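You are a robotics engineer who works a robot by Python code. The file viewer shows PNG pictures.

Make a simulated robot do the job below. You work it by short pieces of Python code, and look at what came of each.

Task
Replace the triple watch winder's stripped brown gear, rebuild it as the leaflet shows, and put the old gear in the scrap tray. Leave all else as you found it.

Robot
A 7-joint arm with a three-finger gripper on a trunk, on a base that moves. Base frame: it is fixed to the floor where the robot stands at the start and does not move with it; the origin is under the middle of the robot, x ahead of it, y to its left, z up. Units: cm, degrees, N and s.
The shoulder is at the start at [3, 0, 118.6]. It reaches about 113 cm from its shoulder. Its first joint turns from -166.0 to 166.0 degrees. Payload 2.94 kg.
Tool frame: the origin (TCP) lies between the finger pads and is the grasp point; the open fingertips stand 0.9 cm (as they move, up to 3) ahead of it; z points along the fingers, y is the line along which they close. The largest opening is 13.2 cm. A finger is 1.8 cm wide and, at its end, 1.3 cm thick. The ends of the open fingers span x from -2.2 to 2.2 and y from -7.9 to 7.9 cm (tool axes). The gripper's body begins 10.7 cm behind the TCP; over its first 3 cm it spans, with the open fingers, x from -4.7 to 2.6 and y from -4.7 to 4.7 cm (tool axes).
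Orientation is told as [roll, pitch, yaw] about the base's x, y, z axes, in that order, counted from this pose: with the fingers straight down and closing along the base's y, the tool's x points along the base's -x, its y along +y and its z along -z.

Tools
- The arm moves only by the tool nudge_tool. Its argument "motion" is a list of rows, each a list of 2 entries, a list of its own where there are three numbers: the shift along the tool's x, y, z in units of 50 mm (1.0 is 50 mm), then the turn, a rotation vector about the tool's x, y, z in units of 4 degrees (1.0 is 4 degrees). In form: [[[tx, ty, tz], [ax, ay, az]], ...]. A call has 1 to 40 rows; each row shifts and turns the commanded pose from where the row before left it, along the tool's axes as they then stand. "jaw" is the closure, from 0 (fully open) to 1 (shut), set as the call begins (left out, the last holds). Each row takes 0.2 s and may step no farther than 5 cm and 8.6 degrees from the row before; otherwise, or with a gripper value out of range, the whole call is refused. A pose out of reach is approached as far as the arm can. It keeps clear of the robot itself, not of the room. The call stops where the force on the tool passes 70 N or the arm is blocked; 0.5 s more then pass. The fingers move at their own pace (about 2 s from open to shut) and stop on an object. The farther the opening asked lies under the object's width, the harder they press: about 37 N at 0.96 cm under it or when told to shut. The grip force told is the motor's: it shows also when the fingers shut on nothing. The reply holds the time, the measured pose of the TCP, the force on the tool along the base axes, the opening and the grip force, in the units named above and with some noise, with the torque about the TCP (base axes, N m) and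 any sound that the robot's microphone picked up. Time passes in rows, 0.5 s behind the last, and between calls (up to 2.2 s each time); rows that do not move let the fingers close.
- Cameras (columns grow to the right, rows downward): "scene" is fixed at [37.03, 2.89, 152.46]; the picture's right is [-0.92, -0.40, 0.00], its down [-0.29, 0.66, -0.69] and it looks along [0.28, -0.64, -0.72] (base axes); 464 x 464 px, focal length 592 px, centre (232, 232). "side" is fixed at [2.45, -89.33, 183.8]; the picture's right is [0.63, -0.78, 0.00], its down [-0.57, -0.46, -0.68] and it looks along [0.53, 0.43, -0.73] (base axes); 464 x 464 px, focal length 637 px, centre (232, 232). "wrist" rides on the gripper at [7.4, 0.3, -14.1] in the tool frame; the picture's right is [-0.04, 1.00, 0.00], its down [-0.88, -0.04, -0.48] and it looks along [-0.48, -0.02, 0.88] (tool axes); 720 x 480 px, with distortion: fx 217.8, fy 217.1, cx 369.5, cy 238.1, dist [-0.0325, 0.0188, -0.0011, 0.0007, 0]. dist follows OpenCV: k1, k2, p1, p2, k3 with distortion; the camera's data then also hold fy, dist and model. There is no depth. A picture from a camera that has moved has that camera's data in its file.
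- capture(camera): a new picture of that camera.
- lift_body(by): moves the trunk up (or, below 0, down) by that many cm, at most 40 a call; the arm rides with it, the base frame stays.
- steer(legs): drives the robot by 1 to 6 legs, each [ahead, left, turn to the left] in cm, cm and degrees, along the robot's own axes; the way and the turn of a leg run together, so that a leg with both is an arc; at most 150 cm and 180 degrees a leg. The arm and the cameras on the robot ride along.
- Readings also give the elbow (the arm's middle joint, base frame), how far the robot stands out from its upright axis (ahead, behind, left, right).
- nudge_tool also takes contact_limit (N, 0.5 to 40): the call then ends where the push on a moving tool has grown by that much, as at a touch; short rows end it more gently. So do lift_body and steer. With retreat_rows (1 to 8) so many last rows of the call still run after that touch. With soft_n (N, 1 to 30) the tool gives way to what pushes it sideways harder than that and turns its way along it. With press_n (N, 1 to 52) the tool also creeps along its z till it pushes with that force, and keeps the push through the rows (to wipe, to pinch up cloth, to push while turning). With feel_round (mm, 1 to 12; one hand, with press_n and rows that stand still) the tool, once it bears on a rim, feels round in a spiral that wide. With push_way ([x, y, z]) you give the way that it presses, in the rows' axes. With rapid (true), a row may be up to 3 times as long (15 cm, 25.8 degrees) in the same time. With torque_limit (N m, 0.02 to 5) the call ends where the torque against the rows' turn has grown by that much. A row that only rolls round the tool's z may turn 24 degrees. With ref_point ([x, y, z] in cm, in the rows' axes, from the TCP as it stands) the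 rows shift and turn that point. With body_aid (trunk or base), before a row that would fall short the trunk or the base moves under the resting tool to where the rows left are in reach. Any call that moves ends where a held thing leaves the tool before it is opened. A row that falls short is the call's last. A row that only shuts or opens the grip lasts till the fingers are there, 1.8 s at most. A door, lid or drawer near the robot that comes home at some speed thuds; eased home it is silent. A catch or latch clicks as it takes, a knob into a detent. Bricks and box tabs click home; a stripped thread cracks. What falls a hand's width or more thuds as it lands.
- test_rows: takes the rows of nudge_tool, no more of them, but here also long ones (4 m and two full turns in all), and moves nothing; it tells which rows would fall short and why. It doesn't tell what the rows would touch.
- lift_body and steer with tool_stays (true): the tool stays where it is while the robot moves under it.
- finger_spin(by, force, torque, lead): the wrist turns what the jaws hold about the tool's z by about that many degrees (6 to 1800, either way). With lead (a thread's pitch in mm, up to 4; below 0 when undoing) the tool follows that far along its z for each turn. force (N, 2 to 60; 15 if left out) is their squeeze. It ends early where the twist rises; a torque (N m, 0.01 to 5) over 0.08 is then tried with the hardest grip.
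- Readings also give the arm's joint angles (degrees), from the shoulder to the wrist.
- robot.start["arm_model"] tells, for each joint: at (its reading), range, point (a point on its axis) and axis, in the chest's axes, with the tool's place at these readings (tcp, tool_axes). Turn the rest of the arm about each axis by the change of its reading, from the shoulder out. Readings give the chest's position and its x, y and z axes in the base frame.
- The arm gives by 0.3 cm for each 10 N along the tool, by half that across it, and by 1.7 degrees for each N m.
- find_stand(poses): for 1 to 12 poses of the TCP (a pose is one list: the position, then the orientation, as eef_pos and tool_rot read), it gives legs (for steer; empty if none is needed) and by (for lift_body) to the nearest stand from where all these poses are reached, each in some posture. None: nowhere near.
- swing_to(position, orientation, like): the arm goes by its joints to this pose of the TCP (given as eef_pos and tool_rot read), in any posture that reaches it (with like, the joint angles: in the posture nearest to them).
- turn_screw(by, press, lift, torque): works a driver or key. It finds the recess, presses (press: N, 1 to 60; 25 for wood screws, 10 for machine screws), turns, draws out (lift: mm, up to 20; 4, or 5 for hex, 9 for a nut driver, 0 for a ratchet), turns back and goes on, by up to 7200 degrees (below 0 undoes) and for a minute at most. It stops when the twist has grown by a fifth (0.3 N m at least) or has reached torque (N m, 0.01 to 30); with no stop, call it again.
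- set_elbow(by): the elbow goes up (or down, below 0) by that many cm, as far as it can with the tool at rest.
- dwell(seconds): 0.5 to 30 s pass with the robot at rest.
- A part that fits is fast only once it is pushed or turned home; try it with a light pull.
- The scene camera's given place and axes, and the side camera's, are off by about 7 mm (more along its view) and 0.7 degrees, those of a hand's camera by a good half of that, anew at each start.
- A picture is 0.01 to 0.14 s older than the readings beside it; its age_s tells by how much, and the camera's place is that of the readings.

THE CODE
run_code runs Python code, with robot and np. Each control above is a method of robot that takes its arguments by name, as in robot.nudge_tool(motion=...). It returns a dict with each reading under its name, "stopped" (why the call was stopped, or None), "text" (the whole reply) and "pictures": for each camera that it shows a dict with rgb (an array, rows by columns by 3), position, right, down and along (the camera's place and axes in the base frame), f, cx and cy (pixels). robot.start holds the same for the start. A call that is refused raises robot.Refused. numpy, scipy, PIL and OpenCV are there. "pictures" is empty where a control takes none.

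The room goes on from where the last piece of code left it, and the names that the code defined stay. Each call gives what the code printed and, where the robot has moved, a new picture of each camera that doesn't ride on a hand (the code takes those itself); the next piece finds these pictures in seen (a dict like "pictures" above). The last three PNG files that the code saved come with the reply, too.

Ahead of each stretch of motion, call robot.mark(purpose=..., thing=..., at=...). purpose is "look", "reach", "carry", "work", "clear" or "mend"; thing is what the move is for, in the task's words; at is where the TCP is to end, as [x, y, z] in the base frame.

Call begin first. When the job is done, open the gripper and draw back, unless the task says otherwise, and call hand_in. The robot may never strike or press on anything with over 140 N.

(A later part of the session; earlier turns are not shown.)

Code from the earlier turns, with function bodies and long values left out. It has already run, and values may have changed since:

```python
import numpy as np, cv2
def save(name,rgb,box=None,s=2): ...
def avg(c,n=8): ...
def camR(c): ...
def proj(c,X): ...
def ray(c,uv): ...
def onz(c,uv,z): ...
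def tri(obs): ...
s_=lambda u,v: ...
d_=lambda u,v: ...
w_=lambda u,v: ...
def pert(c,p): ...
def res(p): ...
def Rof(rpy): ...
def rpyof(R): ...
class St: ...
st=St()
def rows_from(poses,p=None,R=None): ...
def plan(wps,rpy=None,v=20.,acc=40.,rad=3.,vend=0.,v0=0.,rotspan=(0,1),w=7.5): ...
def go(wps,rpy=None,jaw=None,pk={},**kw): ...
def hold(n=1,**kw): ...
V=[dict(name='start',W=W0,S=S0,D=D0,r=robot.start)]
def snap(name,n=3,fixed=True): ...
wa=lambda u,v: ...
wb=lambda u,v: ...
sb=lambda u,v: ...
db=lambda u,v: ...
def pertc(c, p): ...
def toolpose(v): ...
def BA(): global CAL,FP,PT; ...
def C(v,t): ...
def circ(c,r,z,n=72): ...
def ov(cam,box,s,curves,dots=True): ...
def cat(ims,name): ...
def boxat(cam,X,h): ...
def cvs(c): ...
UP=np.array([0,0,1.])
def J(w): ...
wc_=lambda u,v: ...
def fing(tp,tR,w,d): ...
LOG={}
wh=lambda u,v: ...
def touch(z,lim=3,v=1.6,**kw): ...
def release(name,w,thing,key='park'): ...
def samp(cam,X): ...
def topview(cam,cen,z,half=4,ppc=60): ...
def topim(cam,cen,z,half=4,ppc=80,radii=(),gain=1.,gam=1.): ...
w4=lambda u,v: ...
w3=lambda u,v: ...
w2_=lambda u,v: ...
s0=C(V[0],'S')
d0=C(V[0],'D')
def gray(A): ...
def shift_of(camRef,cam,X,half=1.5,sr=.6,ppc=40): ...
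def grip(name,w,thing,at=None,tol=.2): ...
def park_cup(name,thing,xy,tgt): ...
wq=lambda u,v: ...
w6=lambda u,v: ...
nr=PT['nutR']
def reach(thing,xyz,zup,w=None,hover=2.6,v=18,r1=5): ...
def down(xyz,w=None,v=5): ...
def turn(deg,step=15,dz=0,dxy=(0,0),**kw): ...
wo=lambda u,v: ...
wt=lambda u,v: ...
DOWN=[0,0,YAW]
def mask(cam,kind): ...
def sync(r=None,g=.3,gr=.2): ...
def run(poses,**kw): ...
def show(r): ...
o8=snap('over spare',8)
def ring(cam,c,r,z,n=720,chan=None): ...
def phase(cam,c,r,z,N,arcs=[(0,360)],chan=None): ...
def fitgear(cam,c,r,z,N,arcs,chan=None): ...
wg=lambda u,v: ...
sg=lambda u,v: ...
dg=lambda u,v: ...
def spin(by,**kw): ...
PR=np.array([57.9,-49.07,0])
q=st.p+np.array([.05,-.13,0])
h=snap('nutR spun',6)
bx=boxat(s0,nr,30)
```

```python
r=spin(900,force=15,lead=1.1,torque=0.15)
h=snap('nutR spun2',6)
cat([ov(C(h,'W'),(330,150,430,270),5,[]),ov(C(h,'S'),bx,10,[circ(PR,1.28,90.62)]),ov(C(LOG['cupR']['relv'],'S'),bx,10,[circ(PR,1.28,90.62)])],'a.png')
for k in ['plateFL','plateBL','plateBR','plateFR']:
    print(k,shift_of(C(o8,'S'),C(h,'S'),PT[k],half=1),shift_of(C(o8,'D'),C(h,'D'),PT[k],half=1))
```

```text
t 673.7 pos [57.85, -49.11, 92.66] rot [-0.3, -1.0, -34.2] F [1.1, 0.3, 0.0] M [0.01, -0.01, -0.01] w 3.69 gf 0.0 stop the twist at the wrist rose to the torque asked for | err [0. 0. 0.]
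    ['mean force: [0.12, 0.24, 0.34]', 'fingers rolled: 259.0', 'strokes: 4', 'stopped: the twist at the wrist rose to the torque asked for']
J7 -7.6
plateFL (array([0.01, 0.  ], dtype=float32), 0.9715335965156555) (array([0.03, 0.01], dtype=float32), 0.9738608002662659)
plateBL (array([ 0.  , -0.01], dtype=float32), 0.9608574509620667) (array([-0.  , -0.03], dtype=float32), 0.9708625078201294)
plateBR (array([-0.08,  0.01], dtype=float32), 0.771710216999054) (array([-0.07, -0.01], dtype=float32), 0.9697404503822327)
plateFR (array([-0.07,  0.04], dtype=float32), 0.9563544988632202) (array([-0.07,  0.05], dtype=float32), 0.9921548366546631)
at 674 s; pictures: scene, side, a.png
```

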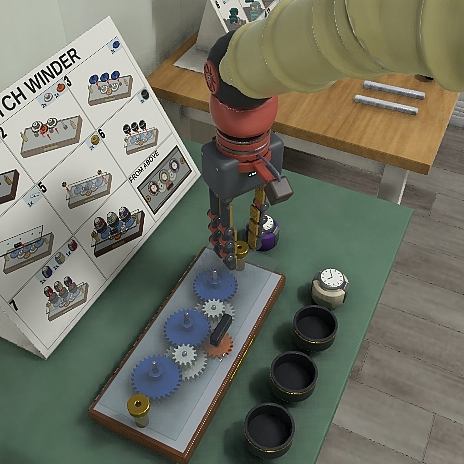

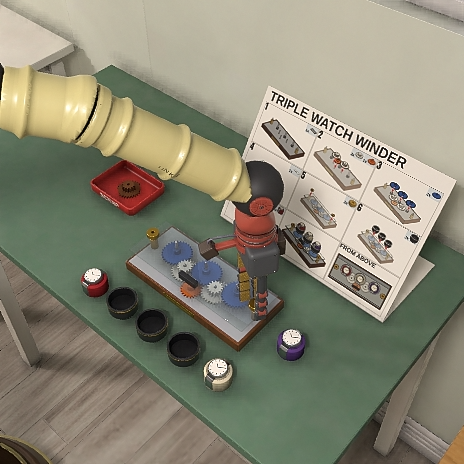

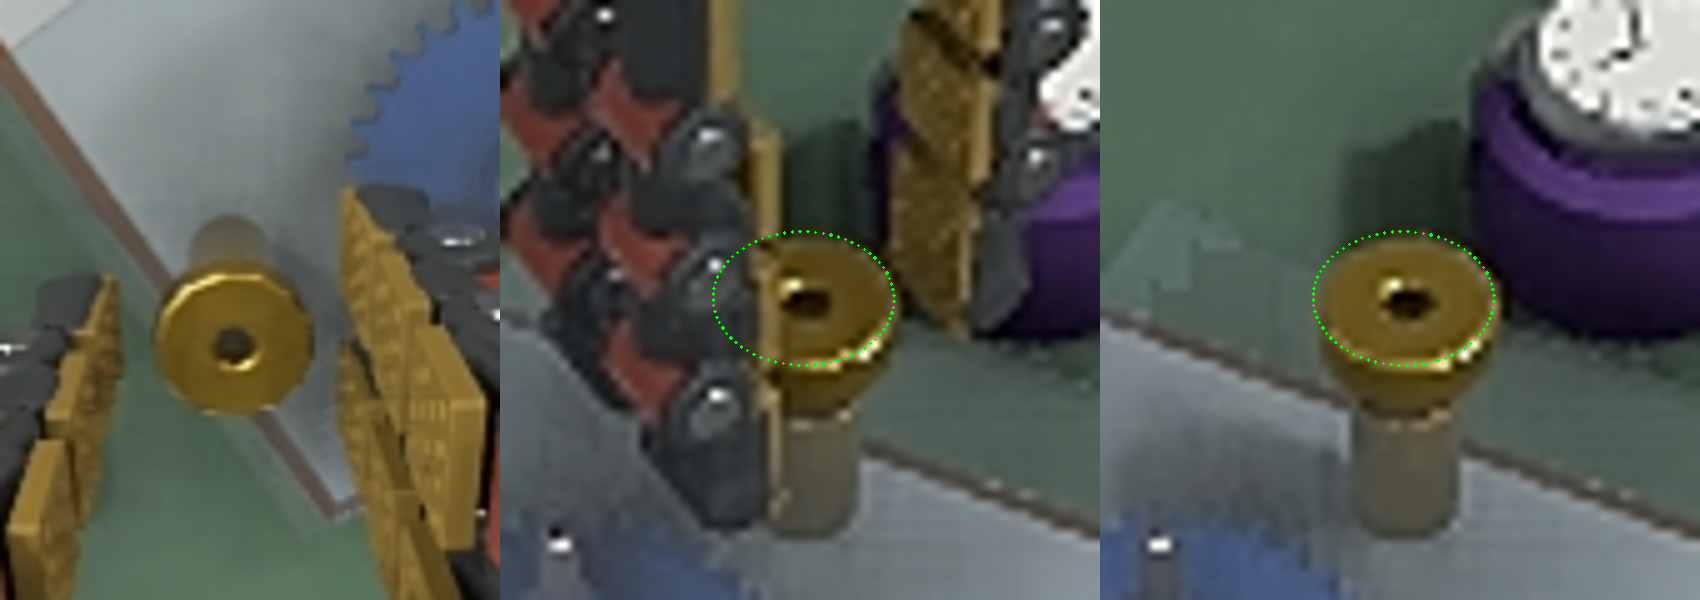

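```python
SH={'L':np.array([60.0,-27.68,0]),'M':np.array([59.62,-35.67,0]),'R':np.array([59.25,-43.65,0])}
st.R=Rof([-0.1,-0.7,-34.2])
tgt=np.array([44.38,-43.3,88.7])
robot.mark(purpose='reach',thing='right cup',at=list(tgt))
go([[st.p[0],st.p[1],96.4],[tgt[0],tgt[1],95.6],tgt+UP*2.6],DOWN,jaw=J(7.1),pk=dict(v=15,acc=22,rad=[1.8,3.2],rotspan=(.1,.85),w=8))
sync(g=.5,gr=.5); o20=snap('over cupR park',5)
cat([topim(C(o20,'W'),tgt,87.35,3.5,85,[2.88],gam=.6),topim(C(o20,'S'),tgt,87.35,3.5,85,[2.88],gam=.6)],'a.png')
```

```text
t 676.6 pos [44.47, -43.32, 91.18] rot [0.0, -0.5, -92.8] F [0.4, 0.7, -0.6] M [0.01, 0.01, 0.0] w 7.06 gf 0.0 stop  | err [ 0.09 -0.02 -0.12]
at 677 s; pictures: scene, side, a.png
```

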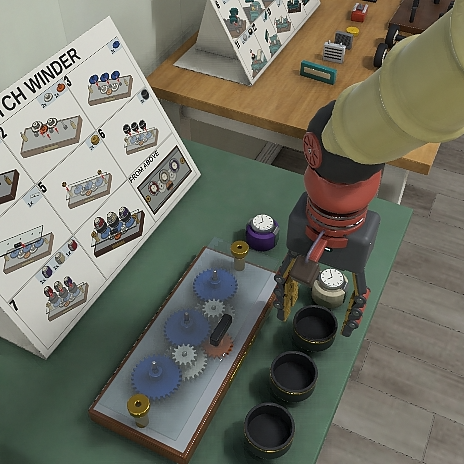

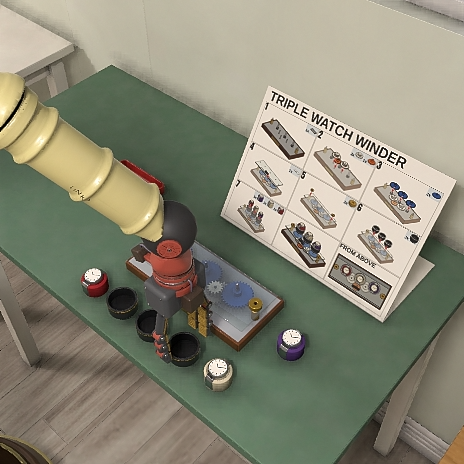

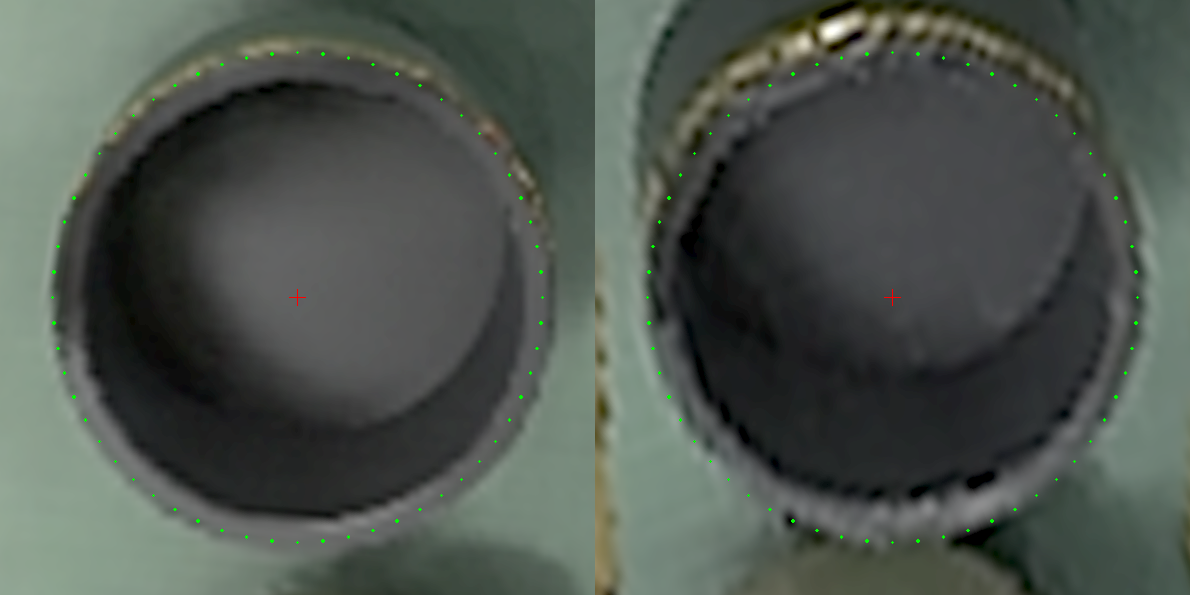

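```python
def fetch_cup(name,thing,xy,aim):
    tgt=np.array([xy[0],xy[1],88.72])
    go([tgt],DOWN,pk=dict(v=3,acc=6))
    r=grip(name,4.7,thing); assert 5.5<r['grip_width']<6
    robot.mark(purpose='carry',thing=thing,at=[aim[0],aim[1],94.4])
    go([[st.p[0],st.p[1],98.6],[aim[0],aim[1],98.6],[aim[0],aim[1],96.5]],DOWN,pk=dict(v=14,acc=20,rad=[3.0,1.3]))
    sync(); return snap(name+' over shaft',6)
def cupcheck(name,o,k):
    zt_=o['r']['eef_pos'][2]-1.4; g=LOG[name]['gv']; zs=93.05
    cat([topim(C(o,t),SH[k],zt_,3.3,85,[2.88],gam=.6) for t in 'WSD'],'a.png')
    cat([topim(C(g,t),SH[k],zs,3.3,85,[2.88],gam=.6) for t in 'WSD'],'b.png')
    cat([ov(C(o,'W'),(320,160,440,270),6,[]),ov(C(g,'W'),(320,160,440,270),6,[])],'c.png')
o21=fetch_cup('cupR','right cup',(44.4,-43.27),(59.29,-43.7))
cupcheck('cupR',o21,'R')
```

```text
t 678.4 pos [44.48, -43.36, 88.67] rot [0.1, -0.5, -92.8] F [0.2, -0.2, -0.3] M [0.02, -0.02, -0.02] w 7.06 gf 0.0 stop  | err [ 0.08 -0.09 -0.05]
t 679.6 pos [44.38, -43.3, 88.68] rot [0.0, -0.5, -92.8] F [-0.5, 0.0, 0.7] M [0.02, -0.06, -0.03] w 5.75 gf 36.9 stop  | err [-0.02 -0.03 -0.04]
    ['mean force: [-0.21, -0.13, 0.34]']
t 682.7 pos [59.3, -43.46, 96.46] rot [0.2, -0.2, -92.7] F [0.0, 1.0, 0.3] M [0.02, 0.05, 0.02] w 5.75 gf 36.4 stop  | err [ 0.01  0.24 -0.04]
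at 683 s; pictures: scene, side, a.png, b.png, c.png
```

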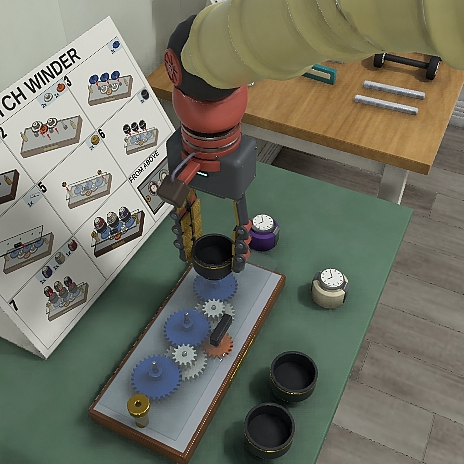

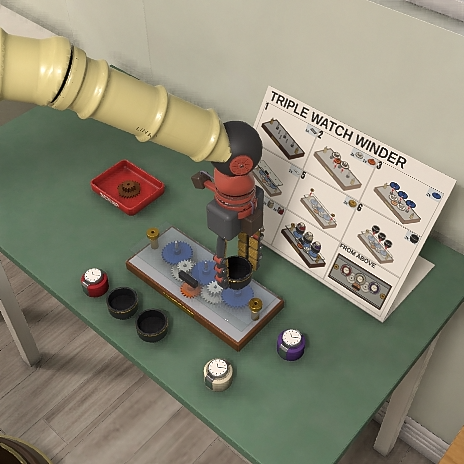

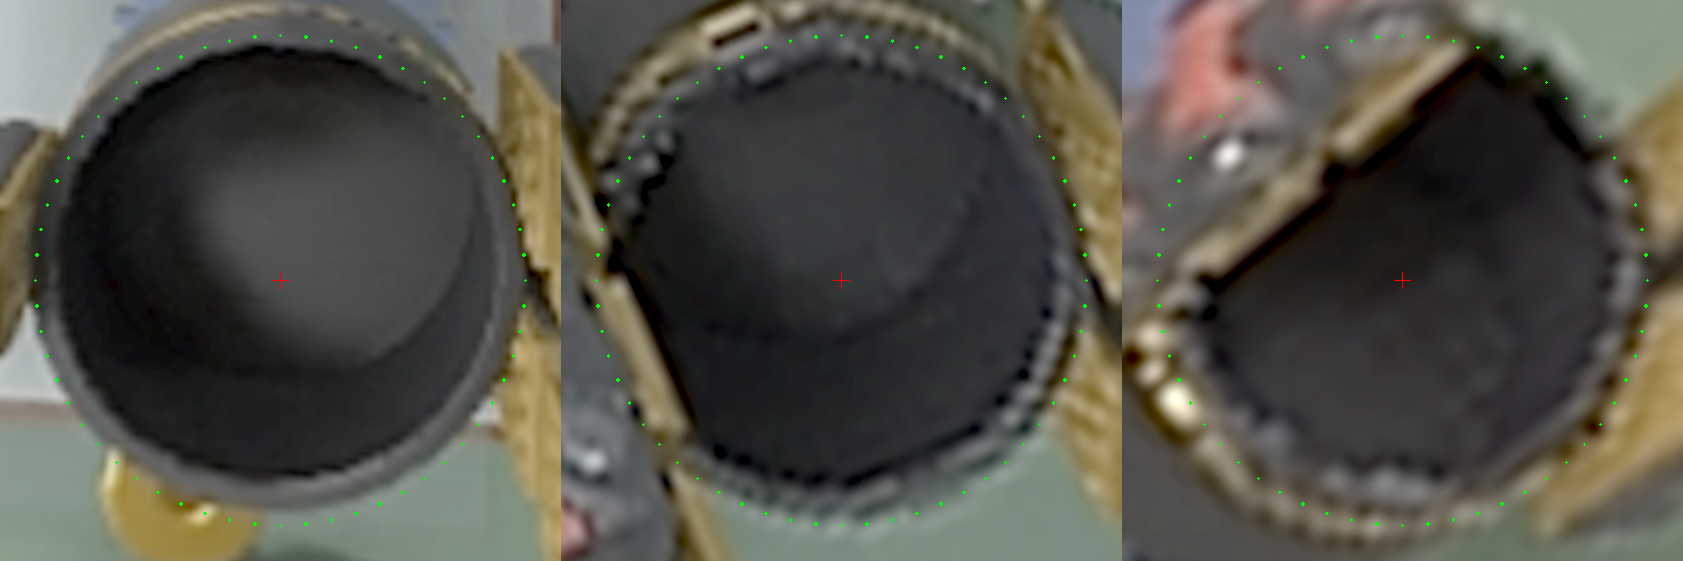

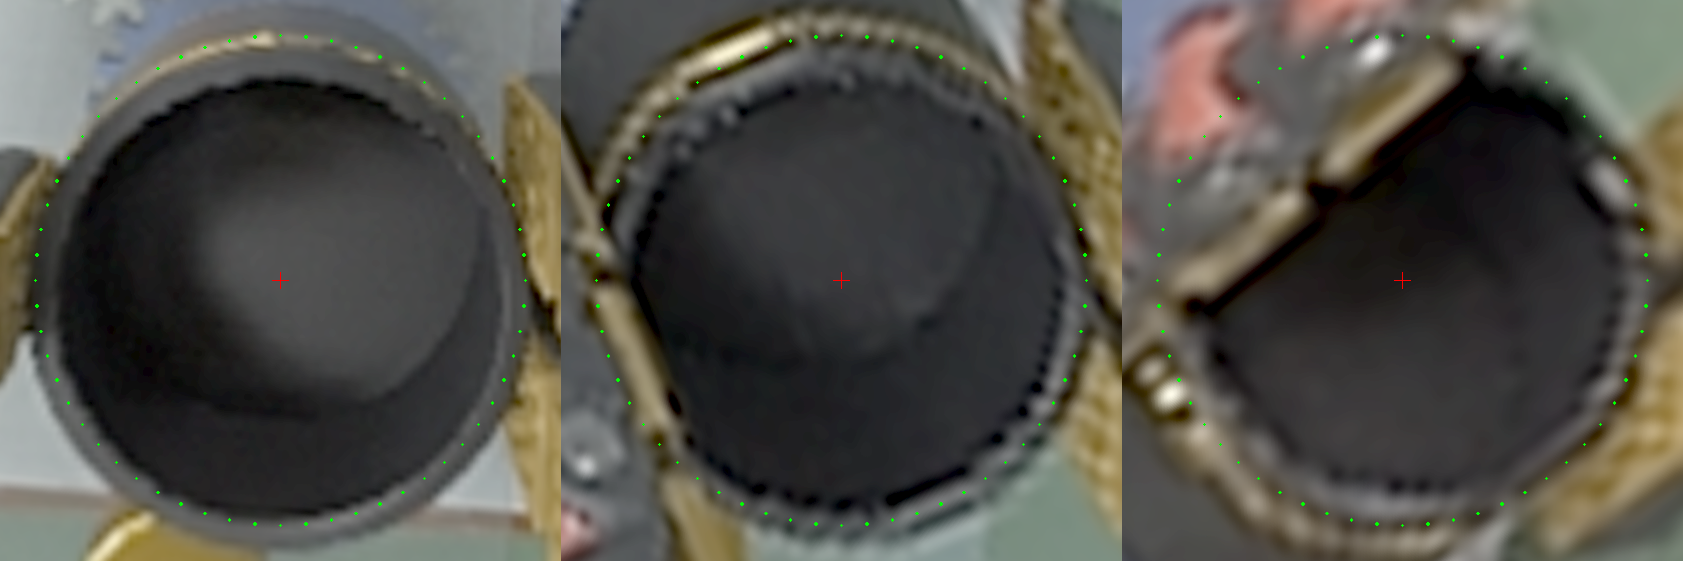

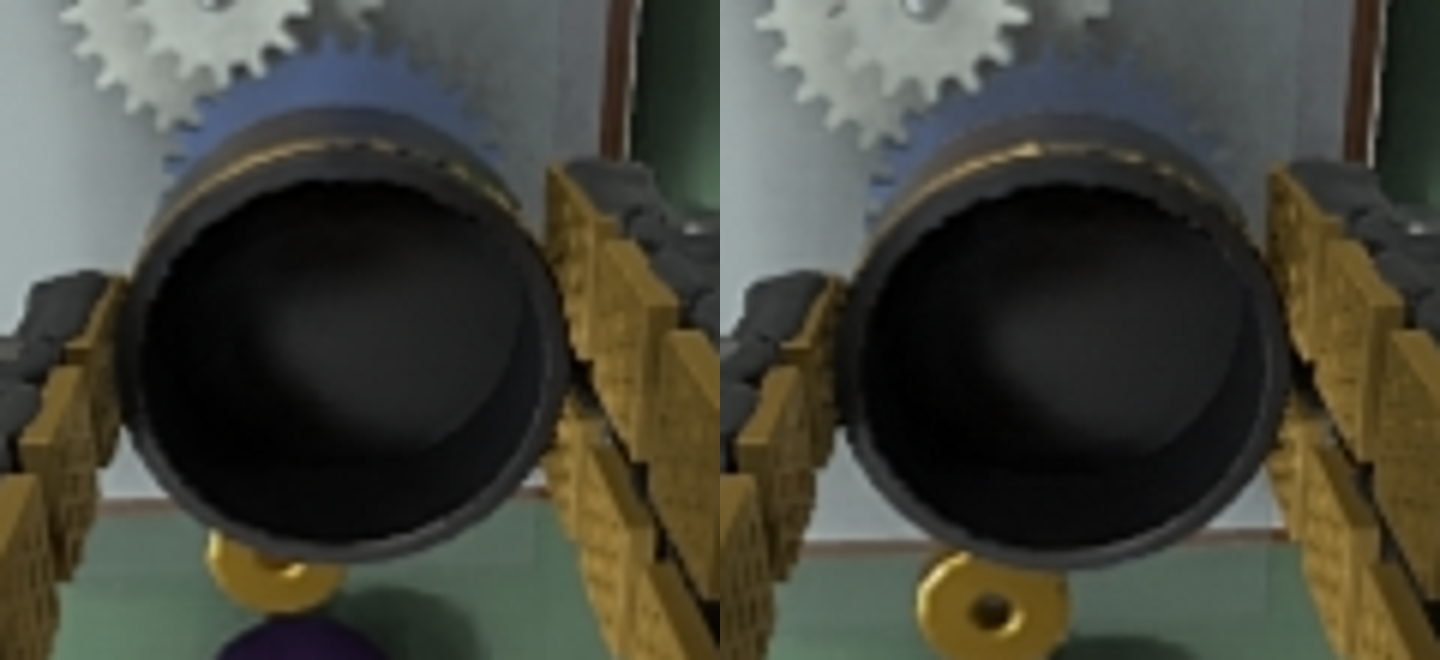

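```python
print(st.p)
r=go([[59.29,-43.7,96.3],[59.29,-43.7,94.0]],pk=dict(v=1.0,acc=10,rad=.05,vend=.8),contact_limit=5)
h=snap('cupR lowered',4)
cupcheck('cupR',h,'R')
```

```text
[ 59.29 -43.63  96.49]
t 685.8 pos [59.32, -43.82, 94.59] rot [0.1, -0.4, -92.6] F [1.5, -2.5, 0.3] M [-0.12, 0.01, -0.01] w 5.75 gf 35.9 stop stopped in row 13: the force on the tool changed by as much as was ask | err [ 0.03 -0.12 -0.  ]
    ['heard: snap']
at 686 s; pictures: scene, side, a.png, b.png, c.png
```

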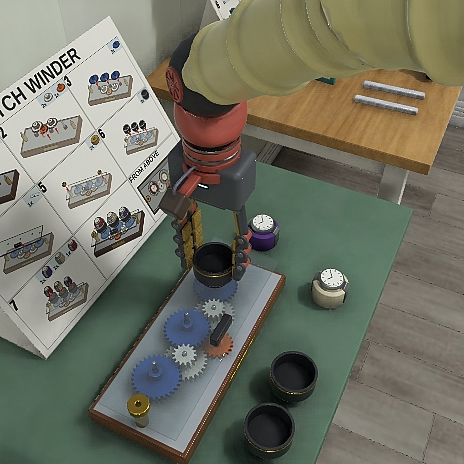

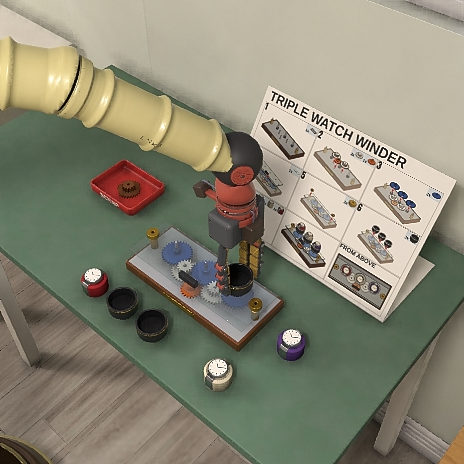

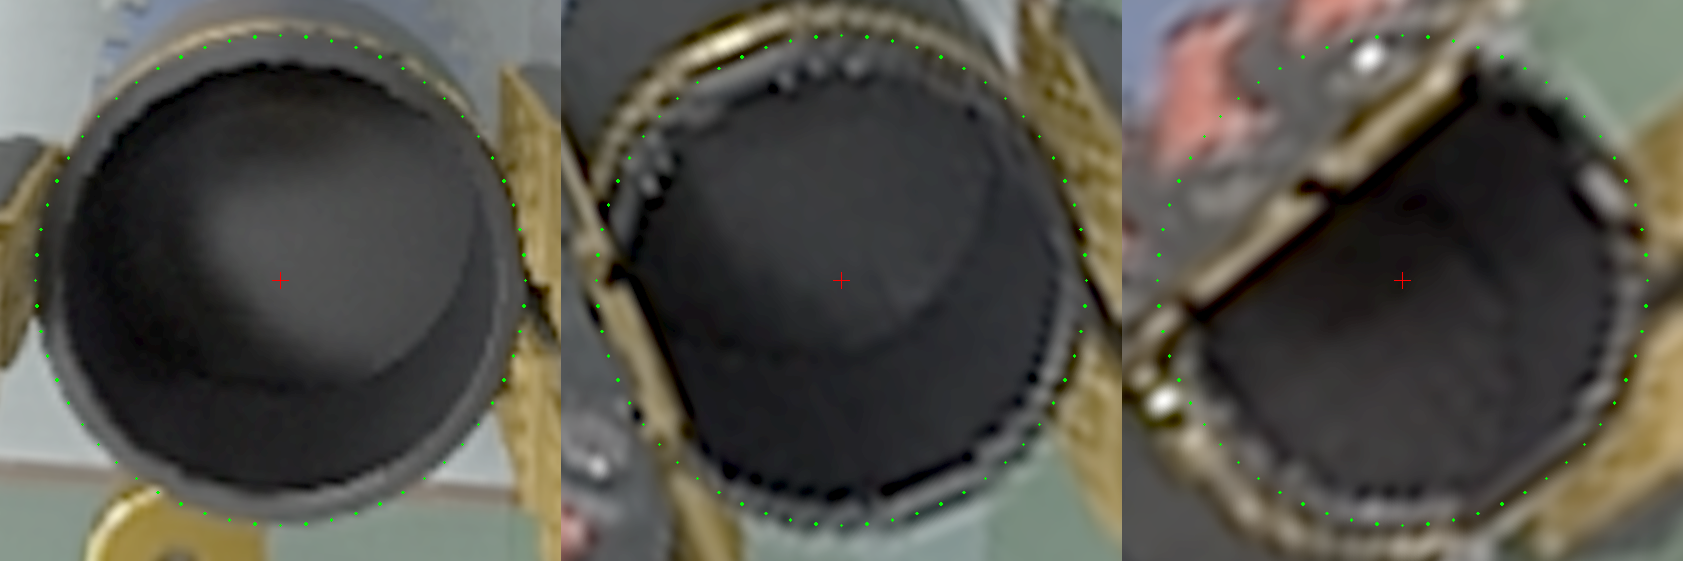

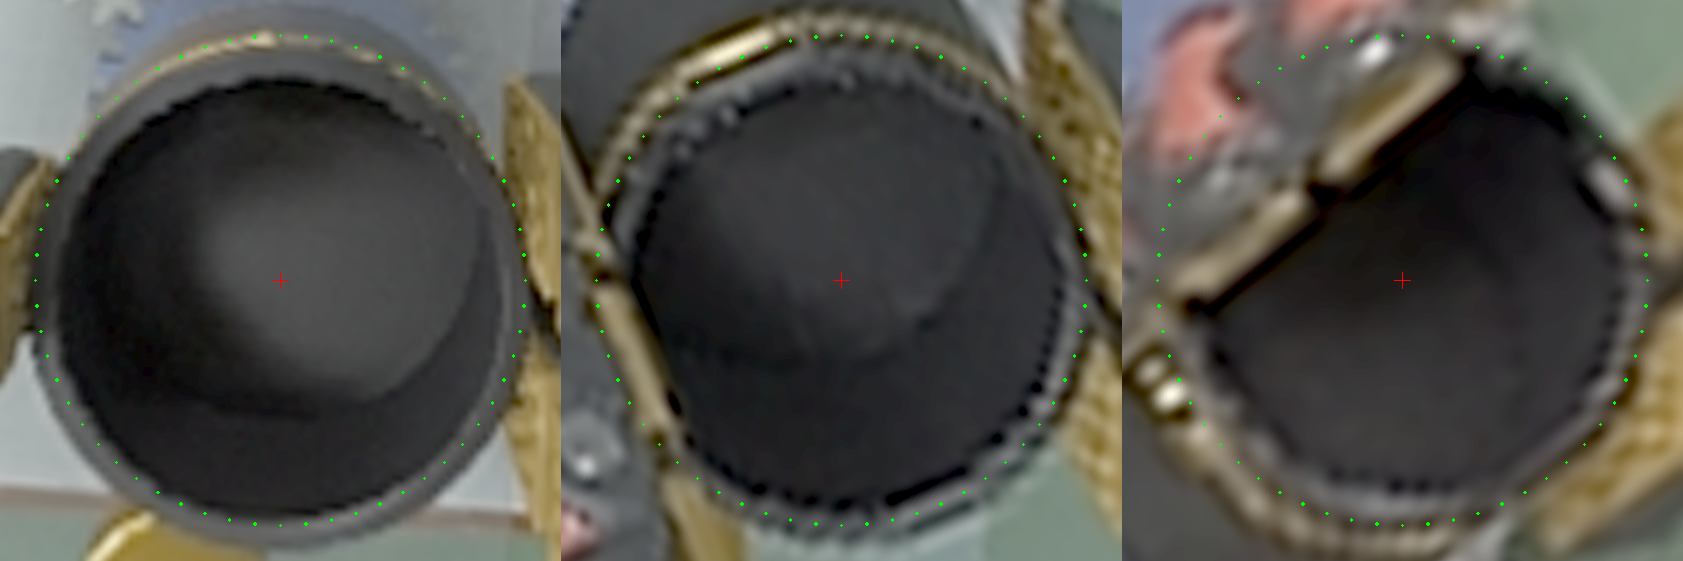

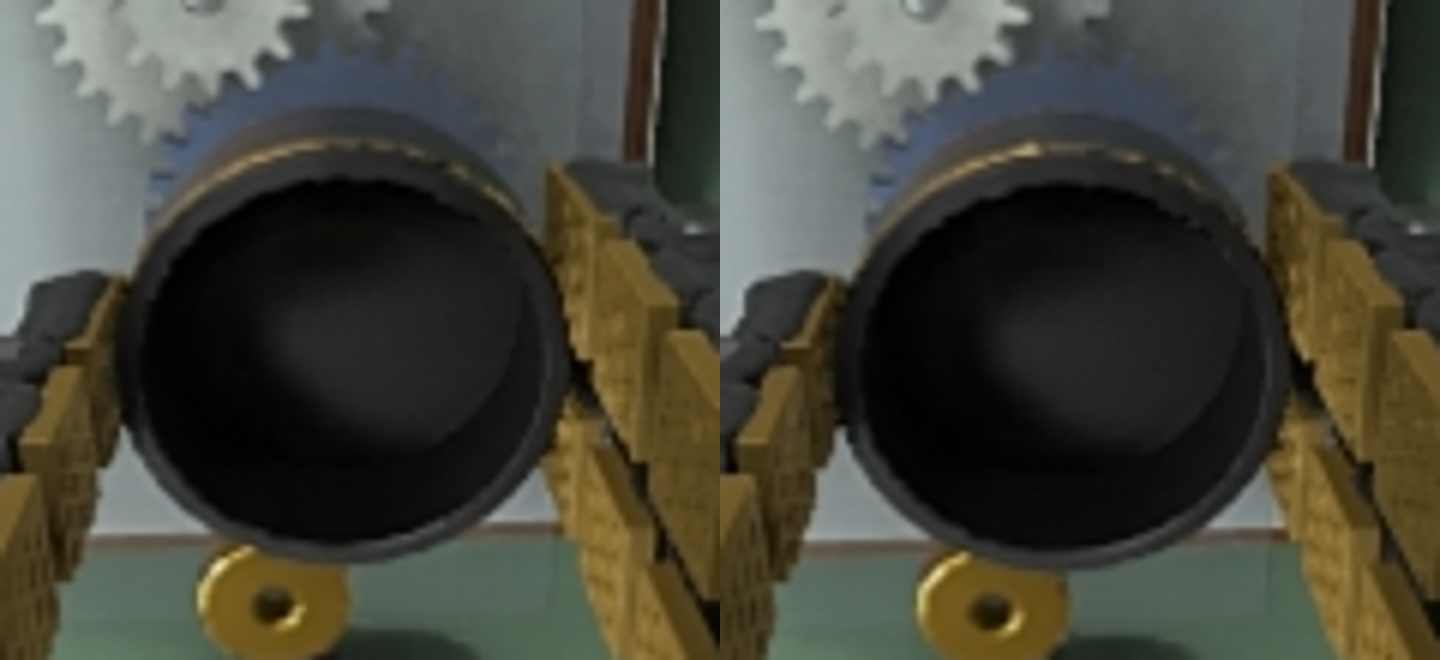

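```python
robot.mark(purpose='work',thing='right cup',at=[59.3,-43.8,94.4])
r=touch(94.1,lim=10,v=.8); print(r['text'])
a=snap('cupR pressed'); print(st.p)
```

```text
t 686.7 pos [59.33, -43.82, 94.59] rot [0.1, -0.4, -92.6] F [-2.1, -1.4, 5.6] M [-0.11, 0.09, 0.0] w 5.75 gf 36.5 stop  | err [ 0.04 -0.12  0.49]
clock: 686.7
eef_pos: [59.33, -43.82, 94.59]
tool_rot: [0.1, -0.4, -92.6]
contact_force: [-2.1, -1.4, 5.6]
moment: [-0.11, 0.09, 0.0]
grip_width: 5.75
grip_force: 36.5
joint angles: [37.9, 37.2, 24.4, 65.6, -0.3, 52.3, 55.0]
elbow: [30.38, -21.74, 143.38]
joints allow a turn about the tool's z of: [110.0, -220.0]
trunk travel left (down, up): [-25.0, 29.0]
robot x, y, heading: [-0.05, -0.29, -0.3]
stands out: [65.8, 27.0, 27.0, 50.0]
chest position: [0.45, -0.23, 118.6]
chest axes: [[1.0, 0.0, -0.0046], [0.0, 1.0, 0.0024], [0.0046, -0.0024, 1.0]]
[ 59.29 -43.7   94.1 ]
at 687 s; pictures: scene, side
```

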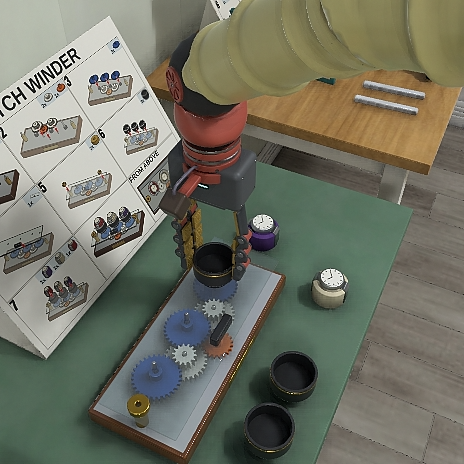

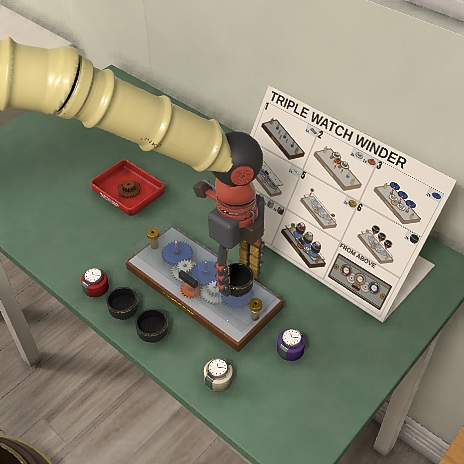

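```python
robot.mark(purpose='work',thing='right cup',at=[59.3,-43.8,94.7])
r=go([[st.p[0],st.p[1],94.92]],pk=dict(v=1.0,acc=10)); 
b=snap('cupR pulled')
r=robot.dwell(seconds=.5); print(r['text'])
cat([ov(C(a,'W'),(320,160,440,270),6,[]),ov(C(b,'W'),(320,160,440,270),6,[])],'c.png')
```

```text
t 687.9 pos [59.33, -43.82, 94.59] rot [0.0, -0.4, -92.6] F [0.7, -4.3, -6.8] M [-0.17, -0.07, -0.01] w 5.75 gf 36.2 stop  | err [ 0.04 -0.12 -0.33]
clock: 688.4
eef_pos: [59.33, -43.82, 94.59]
tool_rot: [0.1, -0.4, -92.6]
contact_force: [0.8, -5.0, -7.2]
mean force: [1.15, -4.6, -7.01]
moment: [-0.17, -0.04, -0.01]
grip_width: 5.75
grip_force: 36.5
joint angles: [37.8, 36.7, 24.6, 66.0, -0.3, 52.1, 55.1]
elbow: [30.47, -21.3, 143.75]
trunk travel left (down, up): [-25.0, 29.0]
robot x, y, heading: [-0.05, -0.29, -0.3]
stands out: [65.8, 27.0, 27.0, 50.0]
chest position: [0.79, -0.46, 118.4]
chest axes: [[1.0, 0.0, -0.006], [0.0, 1.0, 0.004], [0.006, -0.004, 1.0]]
at 688 s; pictures: scene, side, c.png
```

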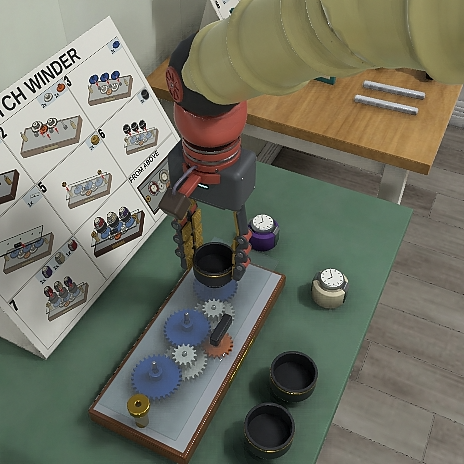

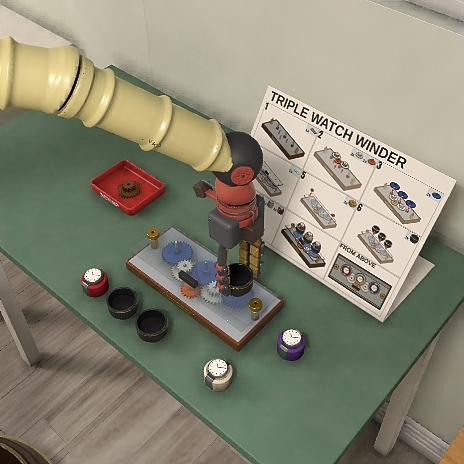

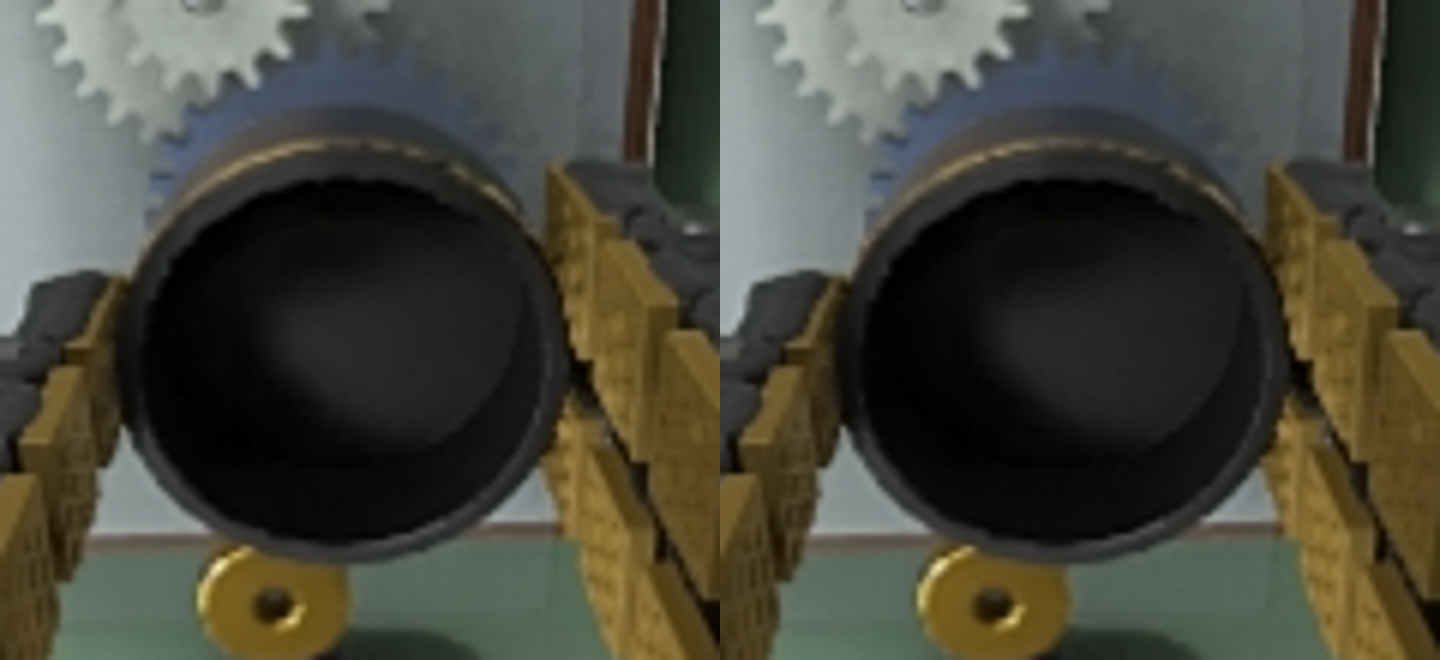

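```python
LOG['cupR']['home']=np.array(st.last['eef_pos']); LOG['cupR']['homev']=b
robot.mark(purpose='clear',thing='right cup',at=[59.3,-43.8,98.6])
r=run([(np.array([59.31,-43.77,94.62]),st.R.copy())]*2,jaw=J(7.0))
r=hold(1,jaw=J(7.0)) if r['grip_width']<6.6 else r
o=reach('middle cup',[44.57,-35.22,88.72],98.6)
print(o['r']['eef_pos'])
g=LOG['cupM']['relv']
cat([topim(C(o,t),[44.57,-35.22],87.33,4,70,[2.88],gam=.6) for t in 'WSD'],'a.png')
cat([ov(C(o,'W'),(280,120,480,300),4,[])],'c.png')
```

```text
t 689.5 pos [59.45, -43.68, 94.63] rot [0.0, -0.4, -92.6] F [0.3, -0.3, -0.2] M [0.03, 0.0, 0.0] w 6.97 gf 0.1 stop  | err [0.14 0.09 0.01]
    ['heard: pop']
t 692.0 pos [44.6, -35.15, 91.34] rot [0.0, -0.4, -92.6] F [0.6, 0.1, 0.3] M [-0.02, -0.01, 0.03] w 6.97 gf 0.1 stop  | err [0.03 0.07 0.02]
[44.6, -35.15, 91.34]
at 692 s; pictures: scene, side, a.png, c.png
```

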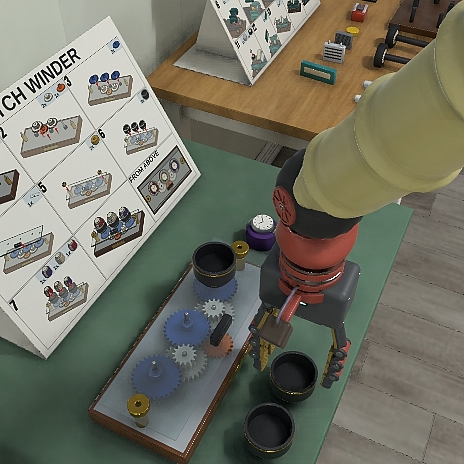

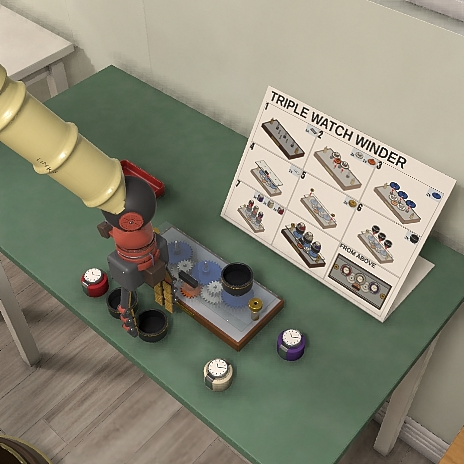

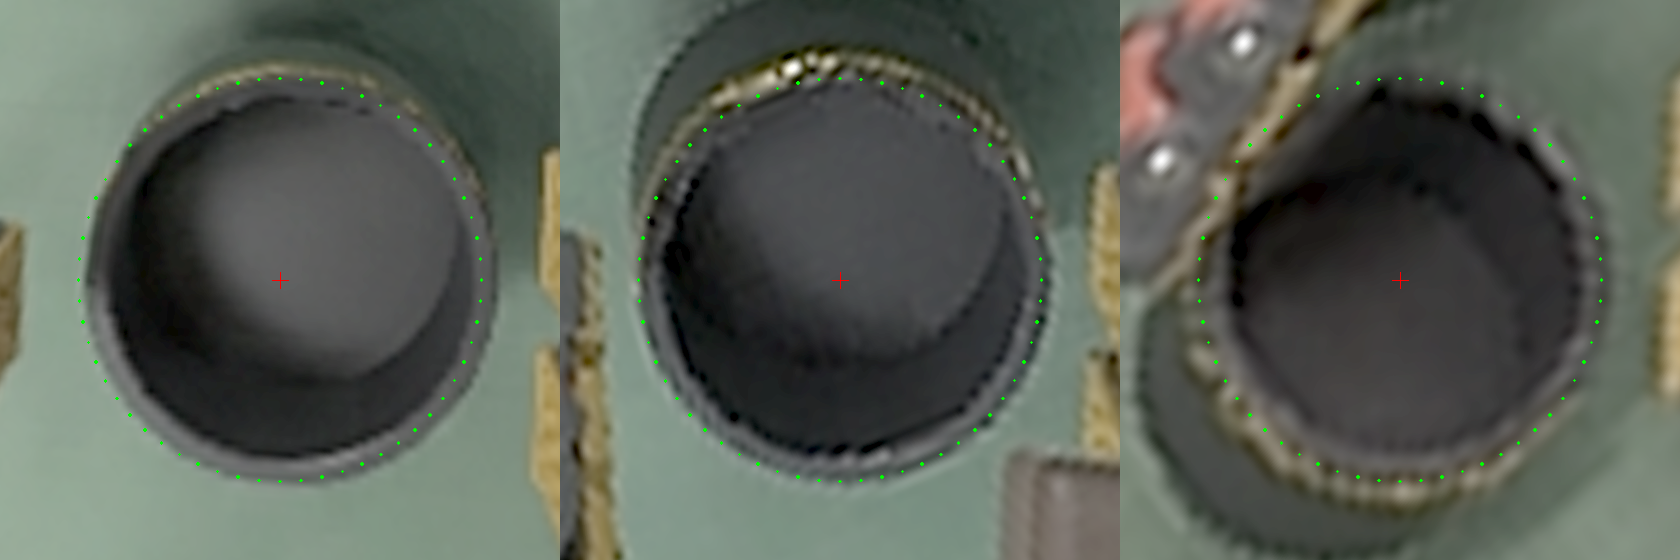

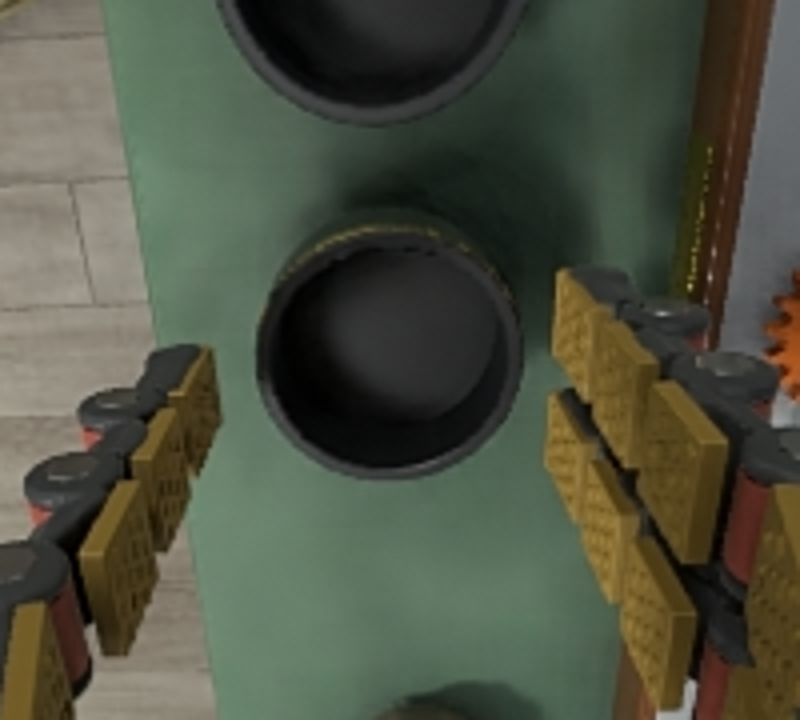

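```python
o=snap('check cupR',12)
c=np.array([59.25,-43.65,92.0])
for t,f in (('S','a.png'),('D','b.png')):
    ims=[]
    for v in (V[18],V[22],o,V[109]):
        cam=C(v,t); 
        ims.append(ov(cam,boxat(cam,c,30),8,[circ([59.25,-43.65],2.88,93.05)]))
    cat(ims,f)
```

```text
at 692 s; pictures: a.png, b.png
```

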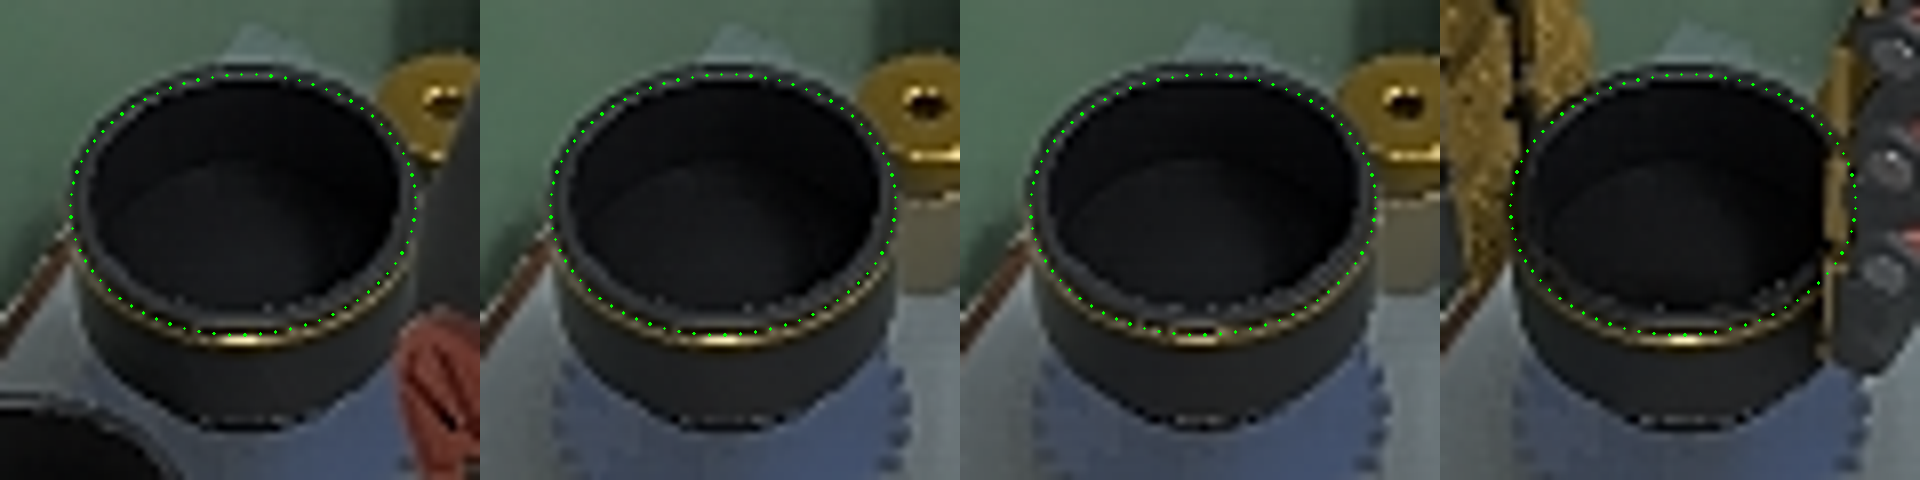

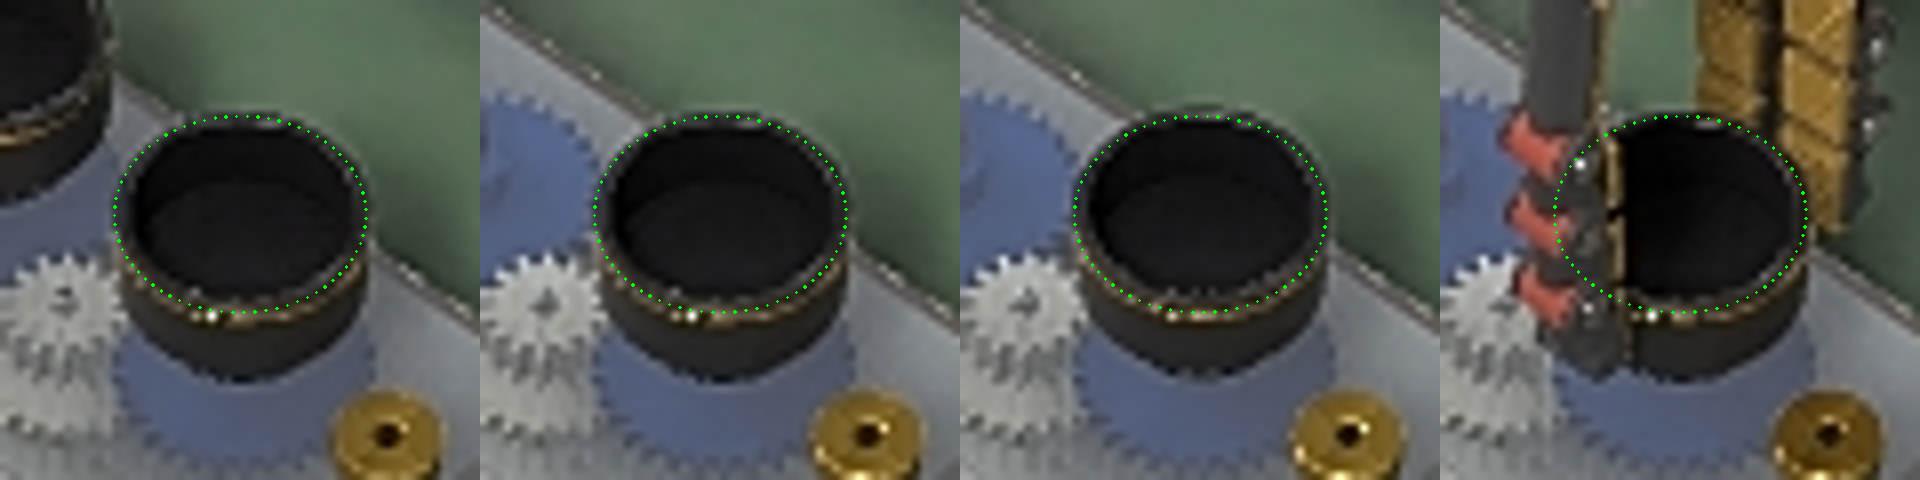

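```python
o=fetch_cup('cupM','middle cup',(44.62,-35.24),(59.66,-35.74))
print(o['r']['eef_pos'], LOG['cupM']['grip2']['eef_pos'])
cupcheck('cupM',o,'M')
```

```text
t 693.8 pos [44.74, -35.34, 88.54] rot [0.0, -0.4, -92.6] F [-0.3, 0.0, -0.1] M [-0.03, -0.02, 0.01] w 6.97 gf 0.1 stop  | err [ 0.12 -0.1  -0.18]
t 694.9 pos [44.72, -35.35, 88.65] rot [0.0, -0.3, -92.6] F [-0.5, -0.2, 0.8] M [-0.02, 0.04, -0.02] w 5.77 gf 36.2 stop  | err [ 0.1  -0.11 -0.07]
    ['mean force: [-0.14, 0.08, -0.1]']
t 697.9 pos [59.54, -35.65, 96.59] rot [0.0, 0.0, -92.7] F [-0.3, -0.8, -0.7] M [0.0, -0.01, -0.01] w 5.77 gf 36.6 stop  | err [-0.12  0.09  0.09]
[59.54, -35.65, 96.59] [44.72, -35.35, 88.65]
at 698 s; pictures: scene, side, a.png, b.png, c.png
```

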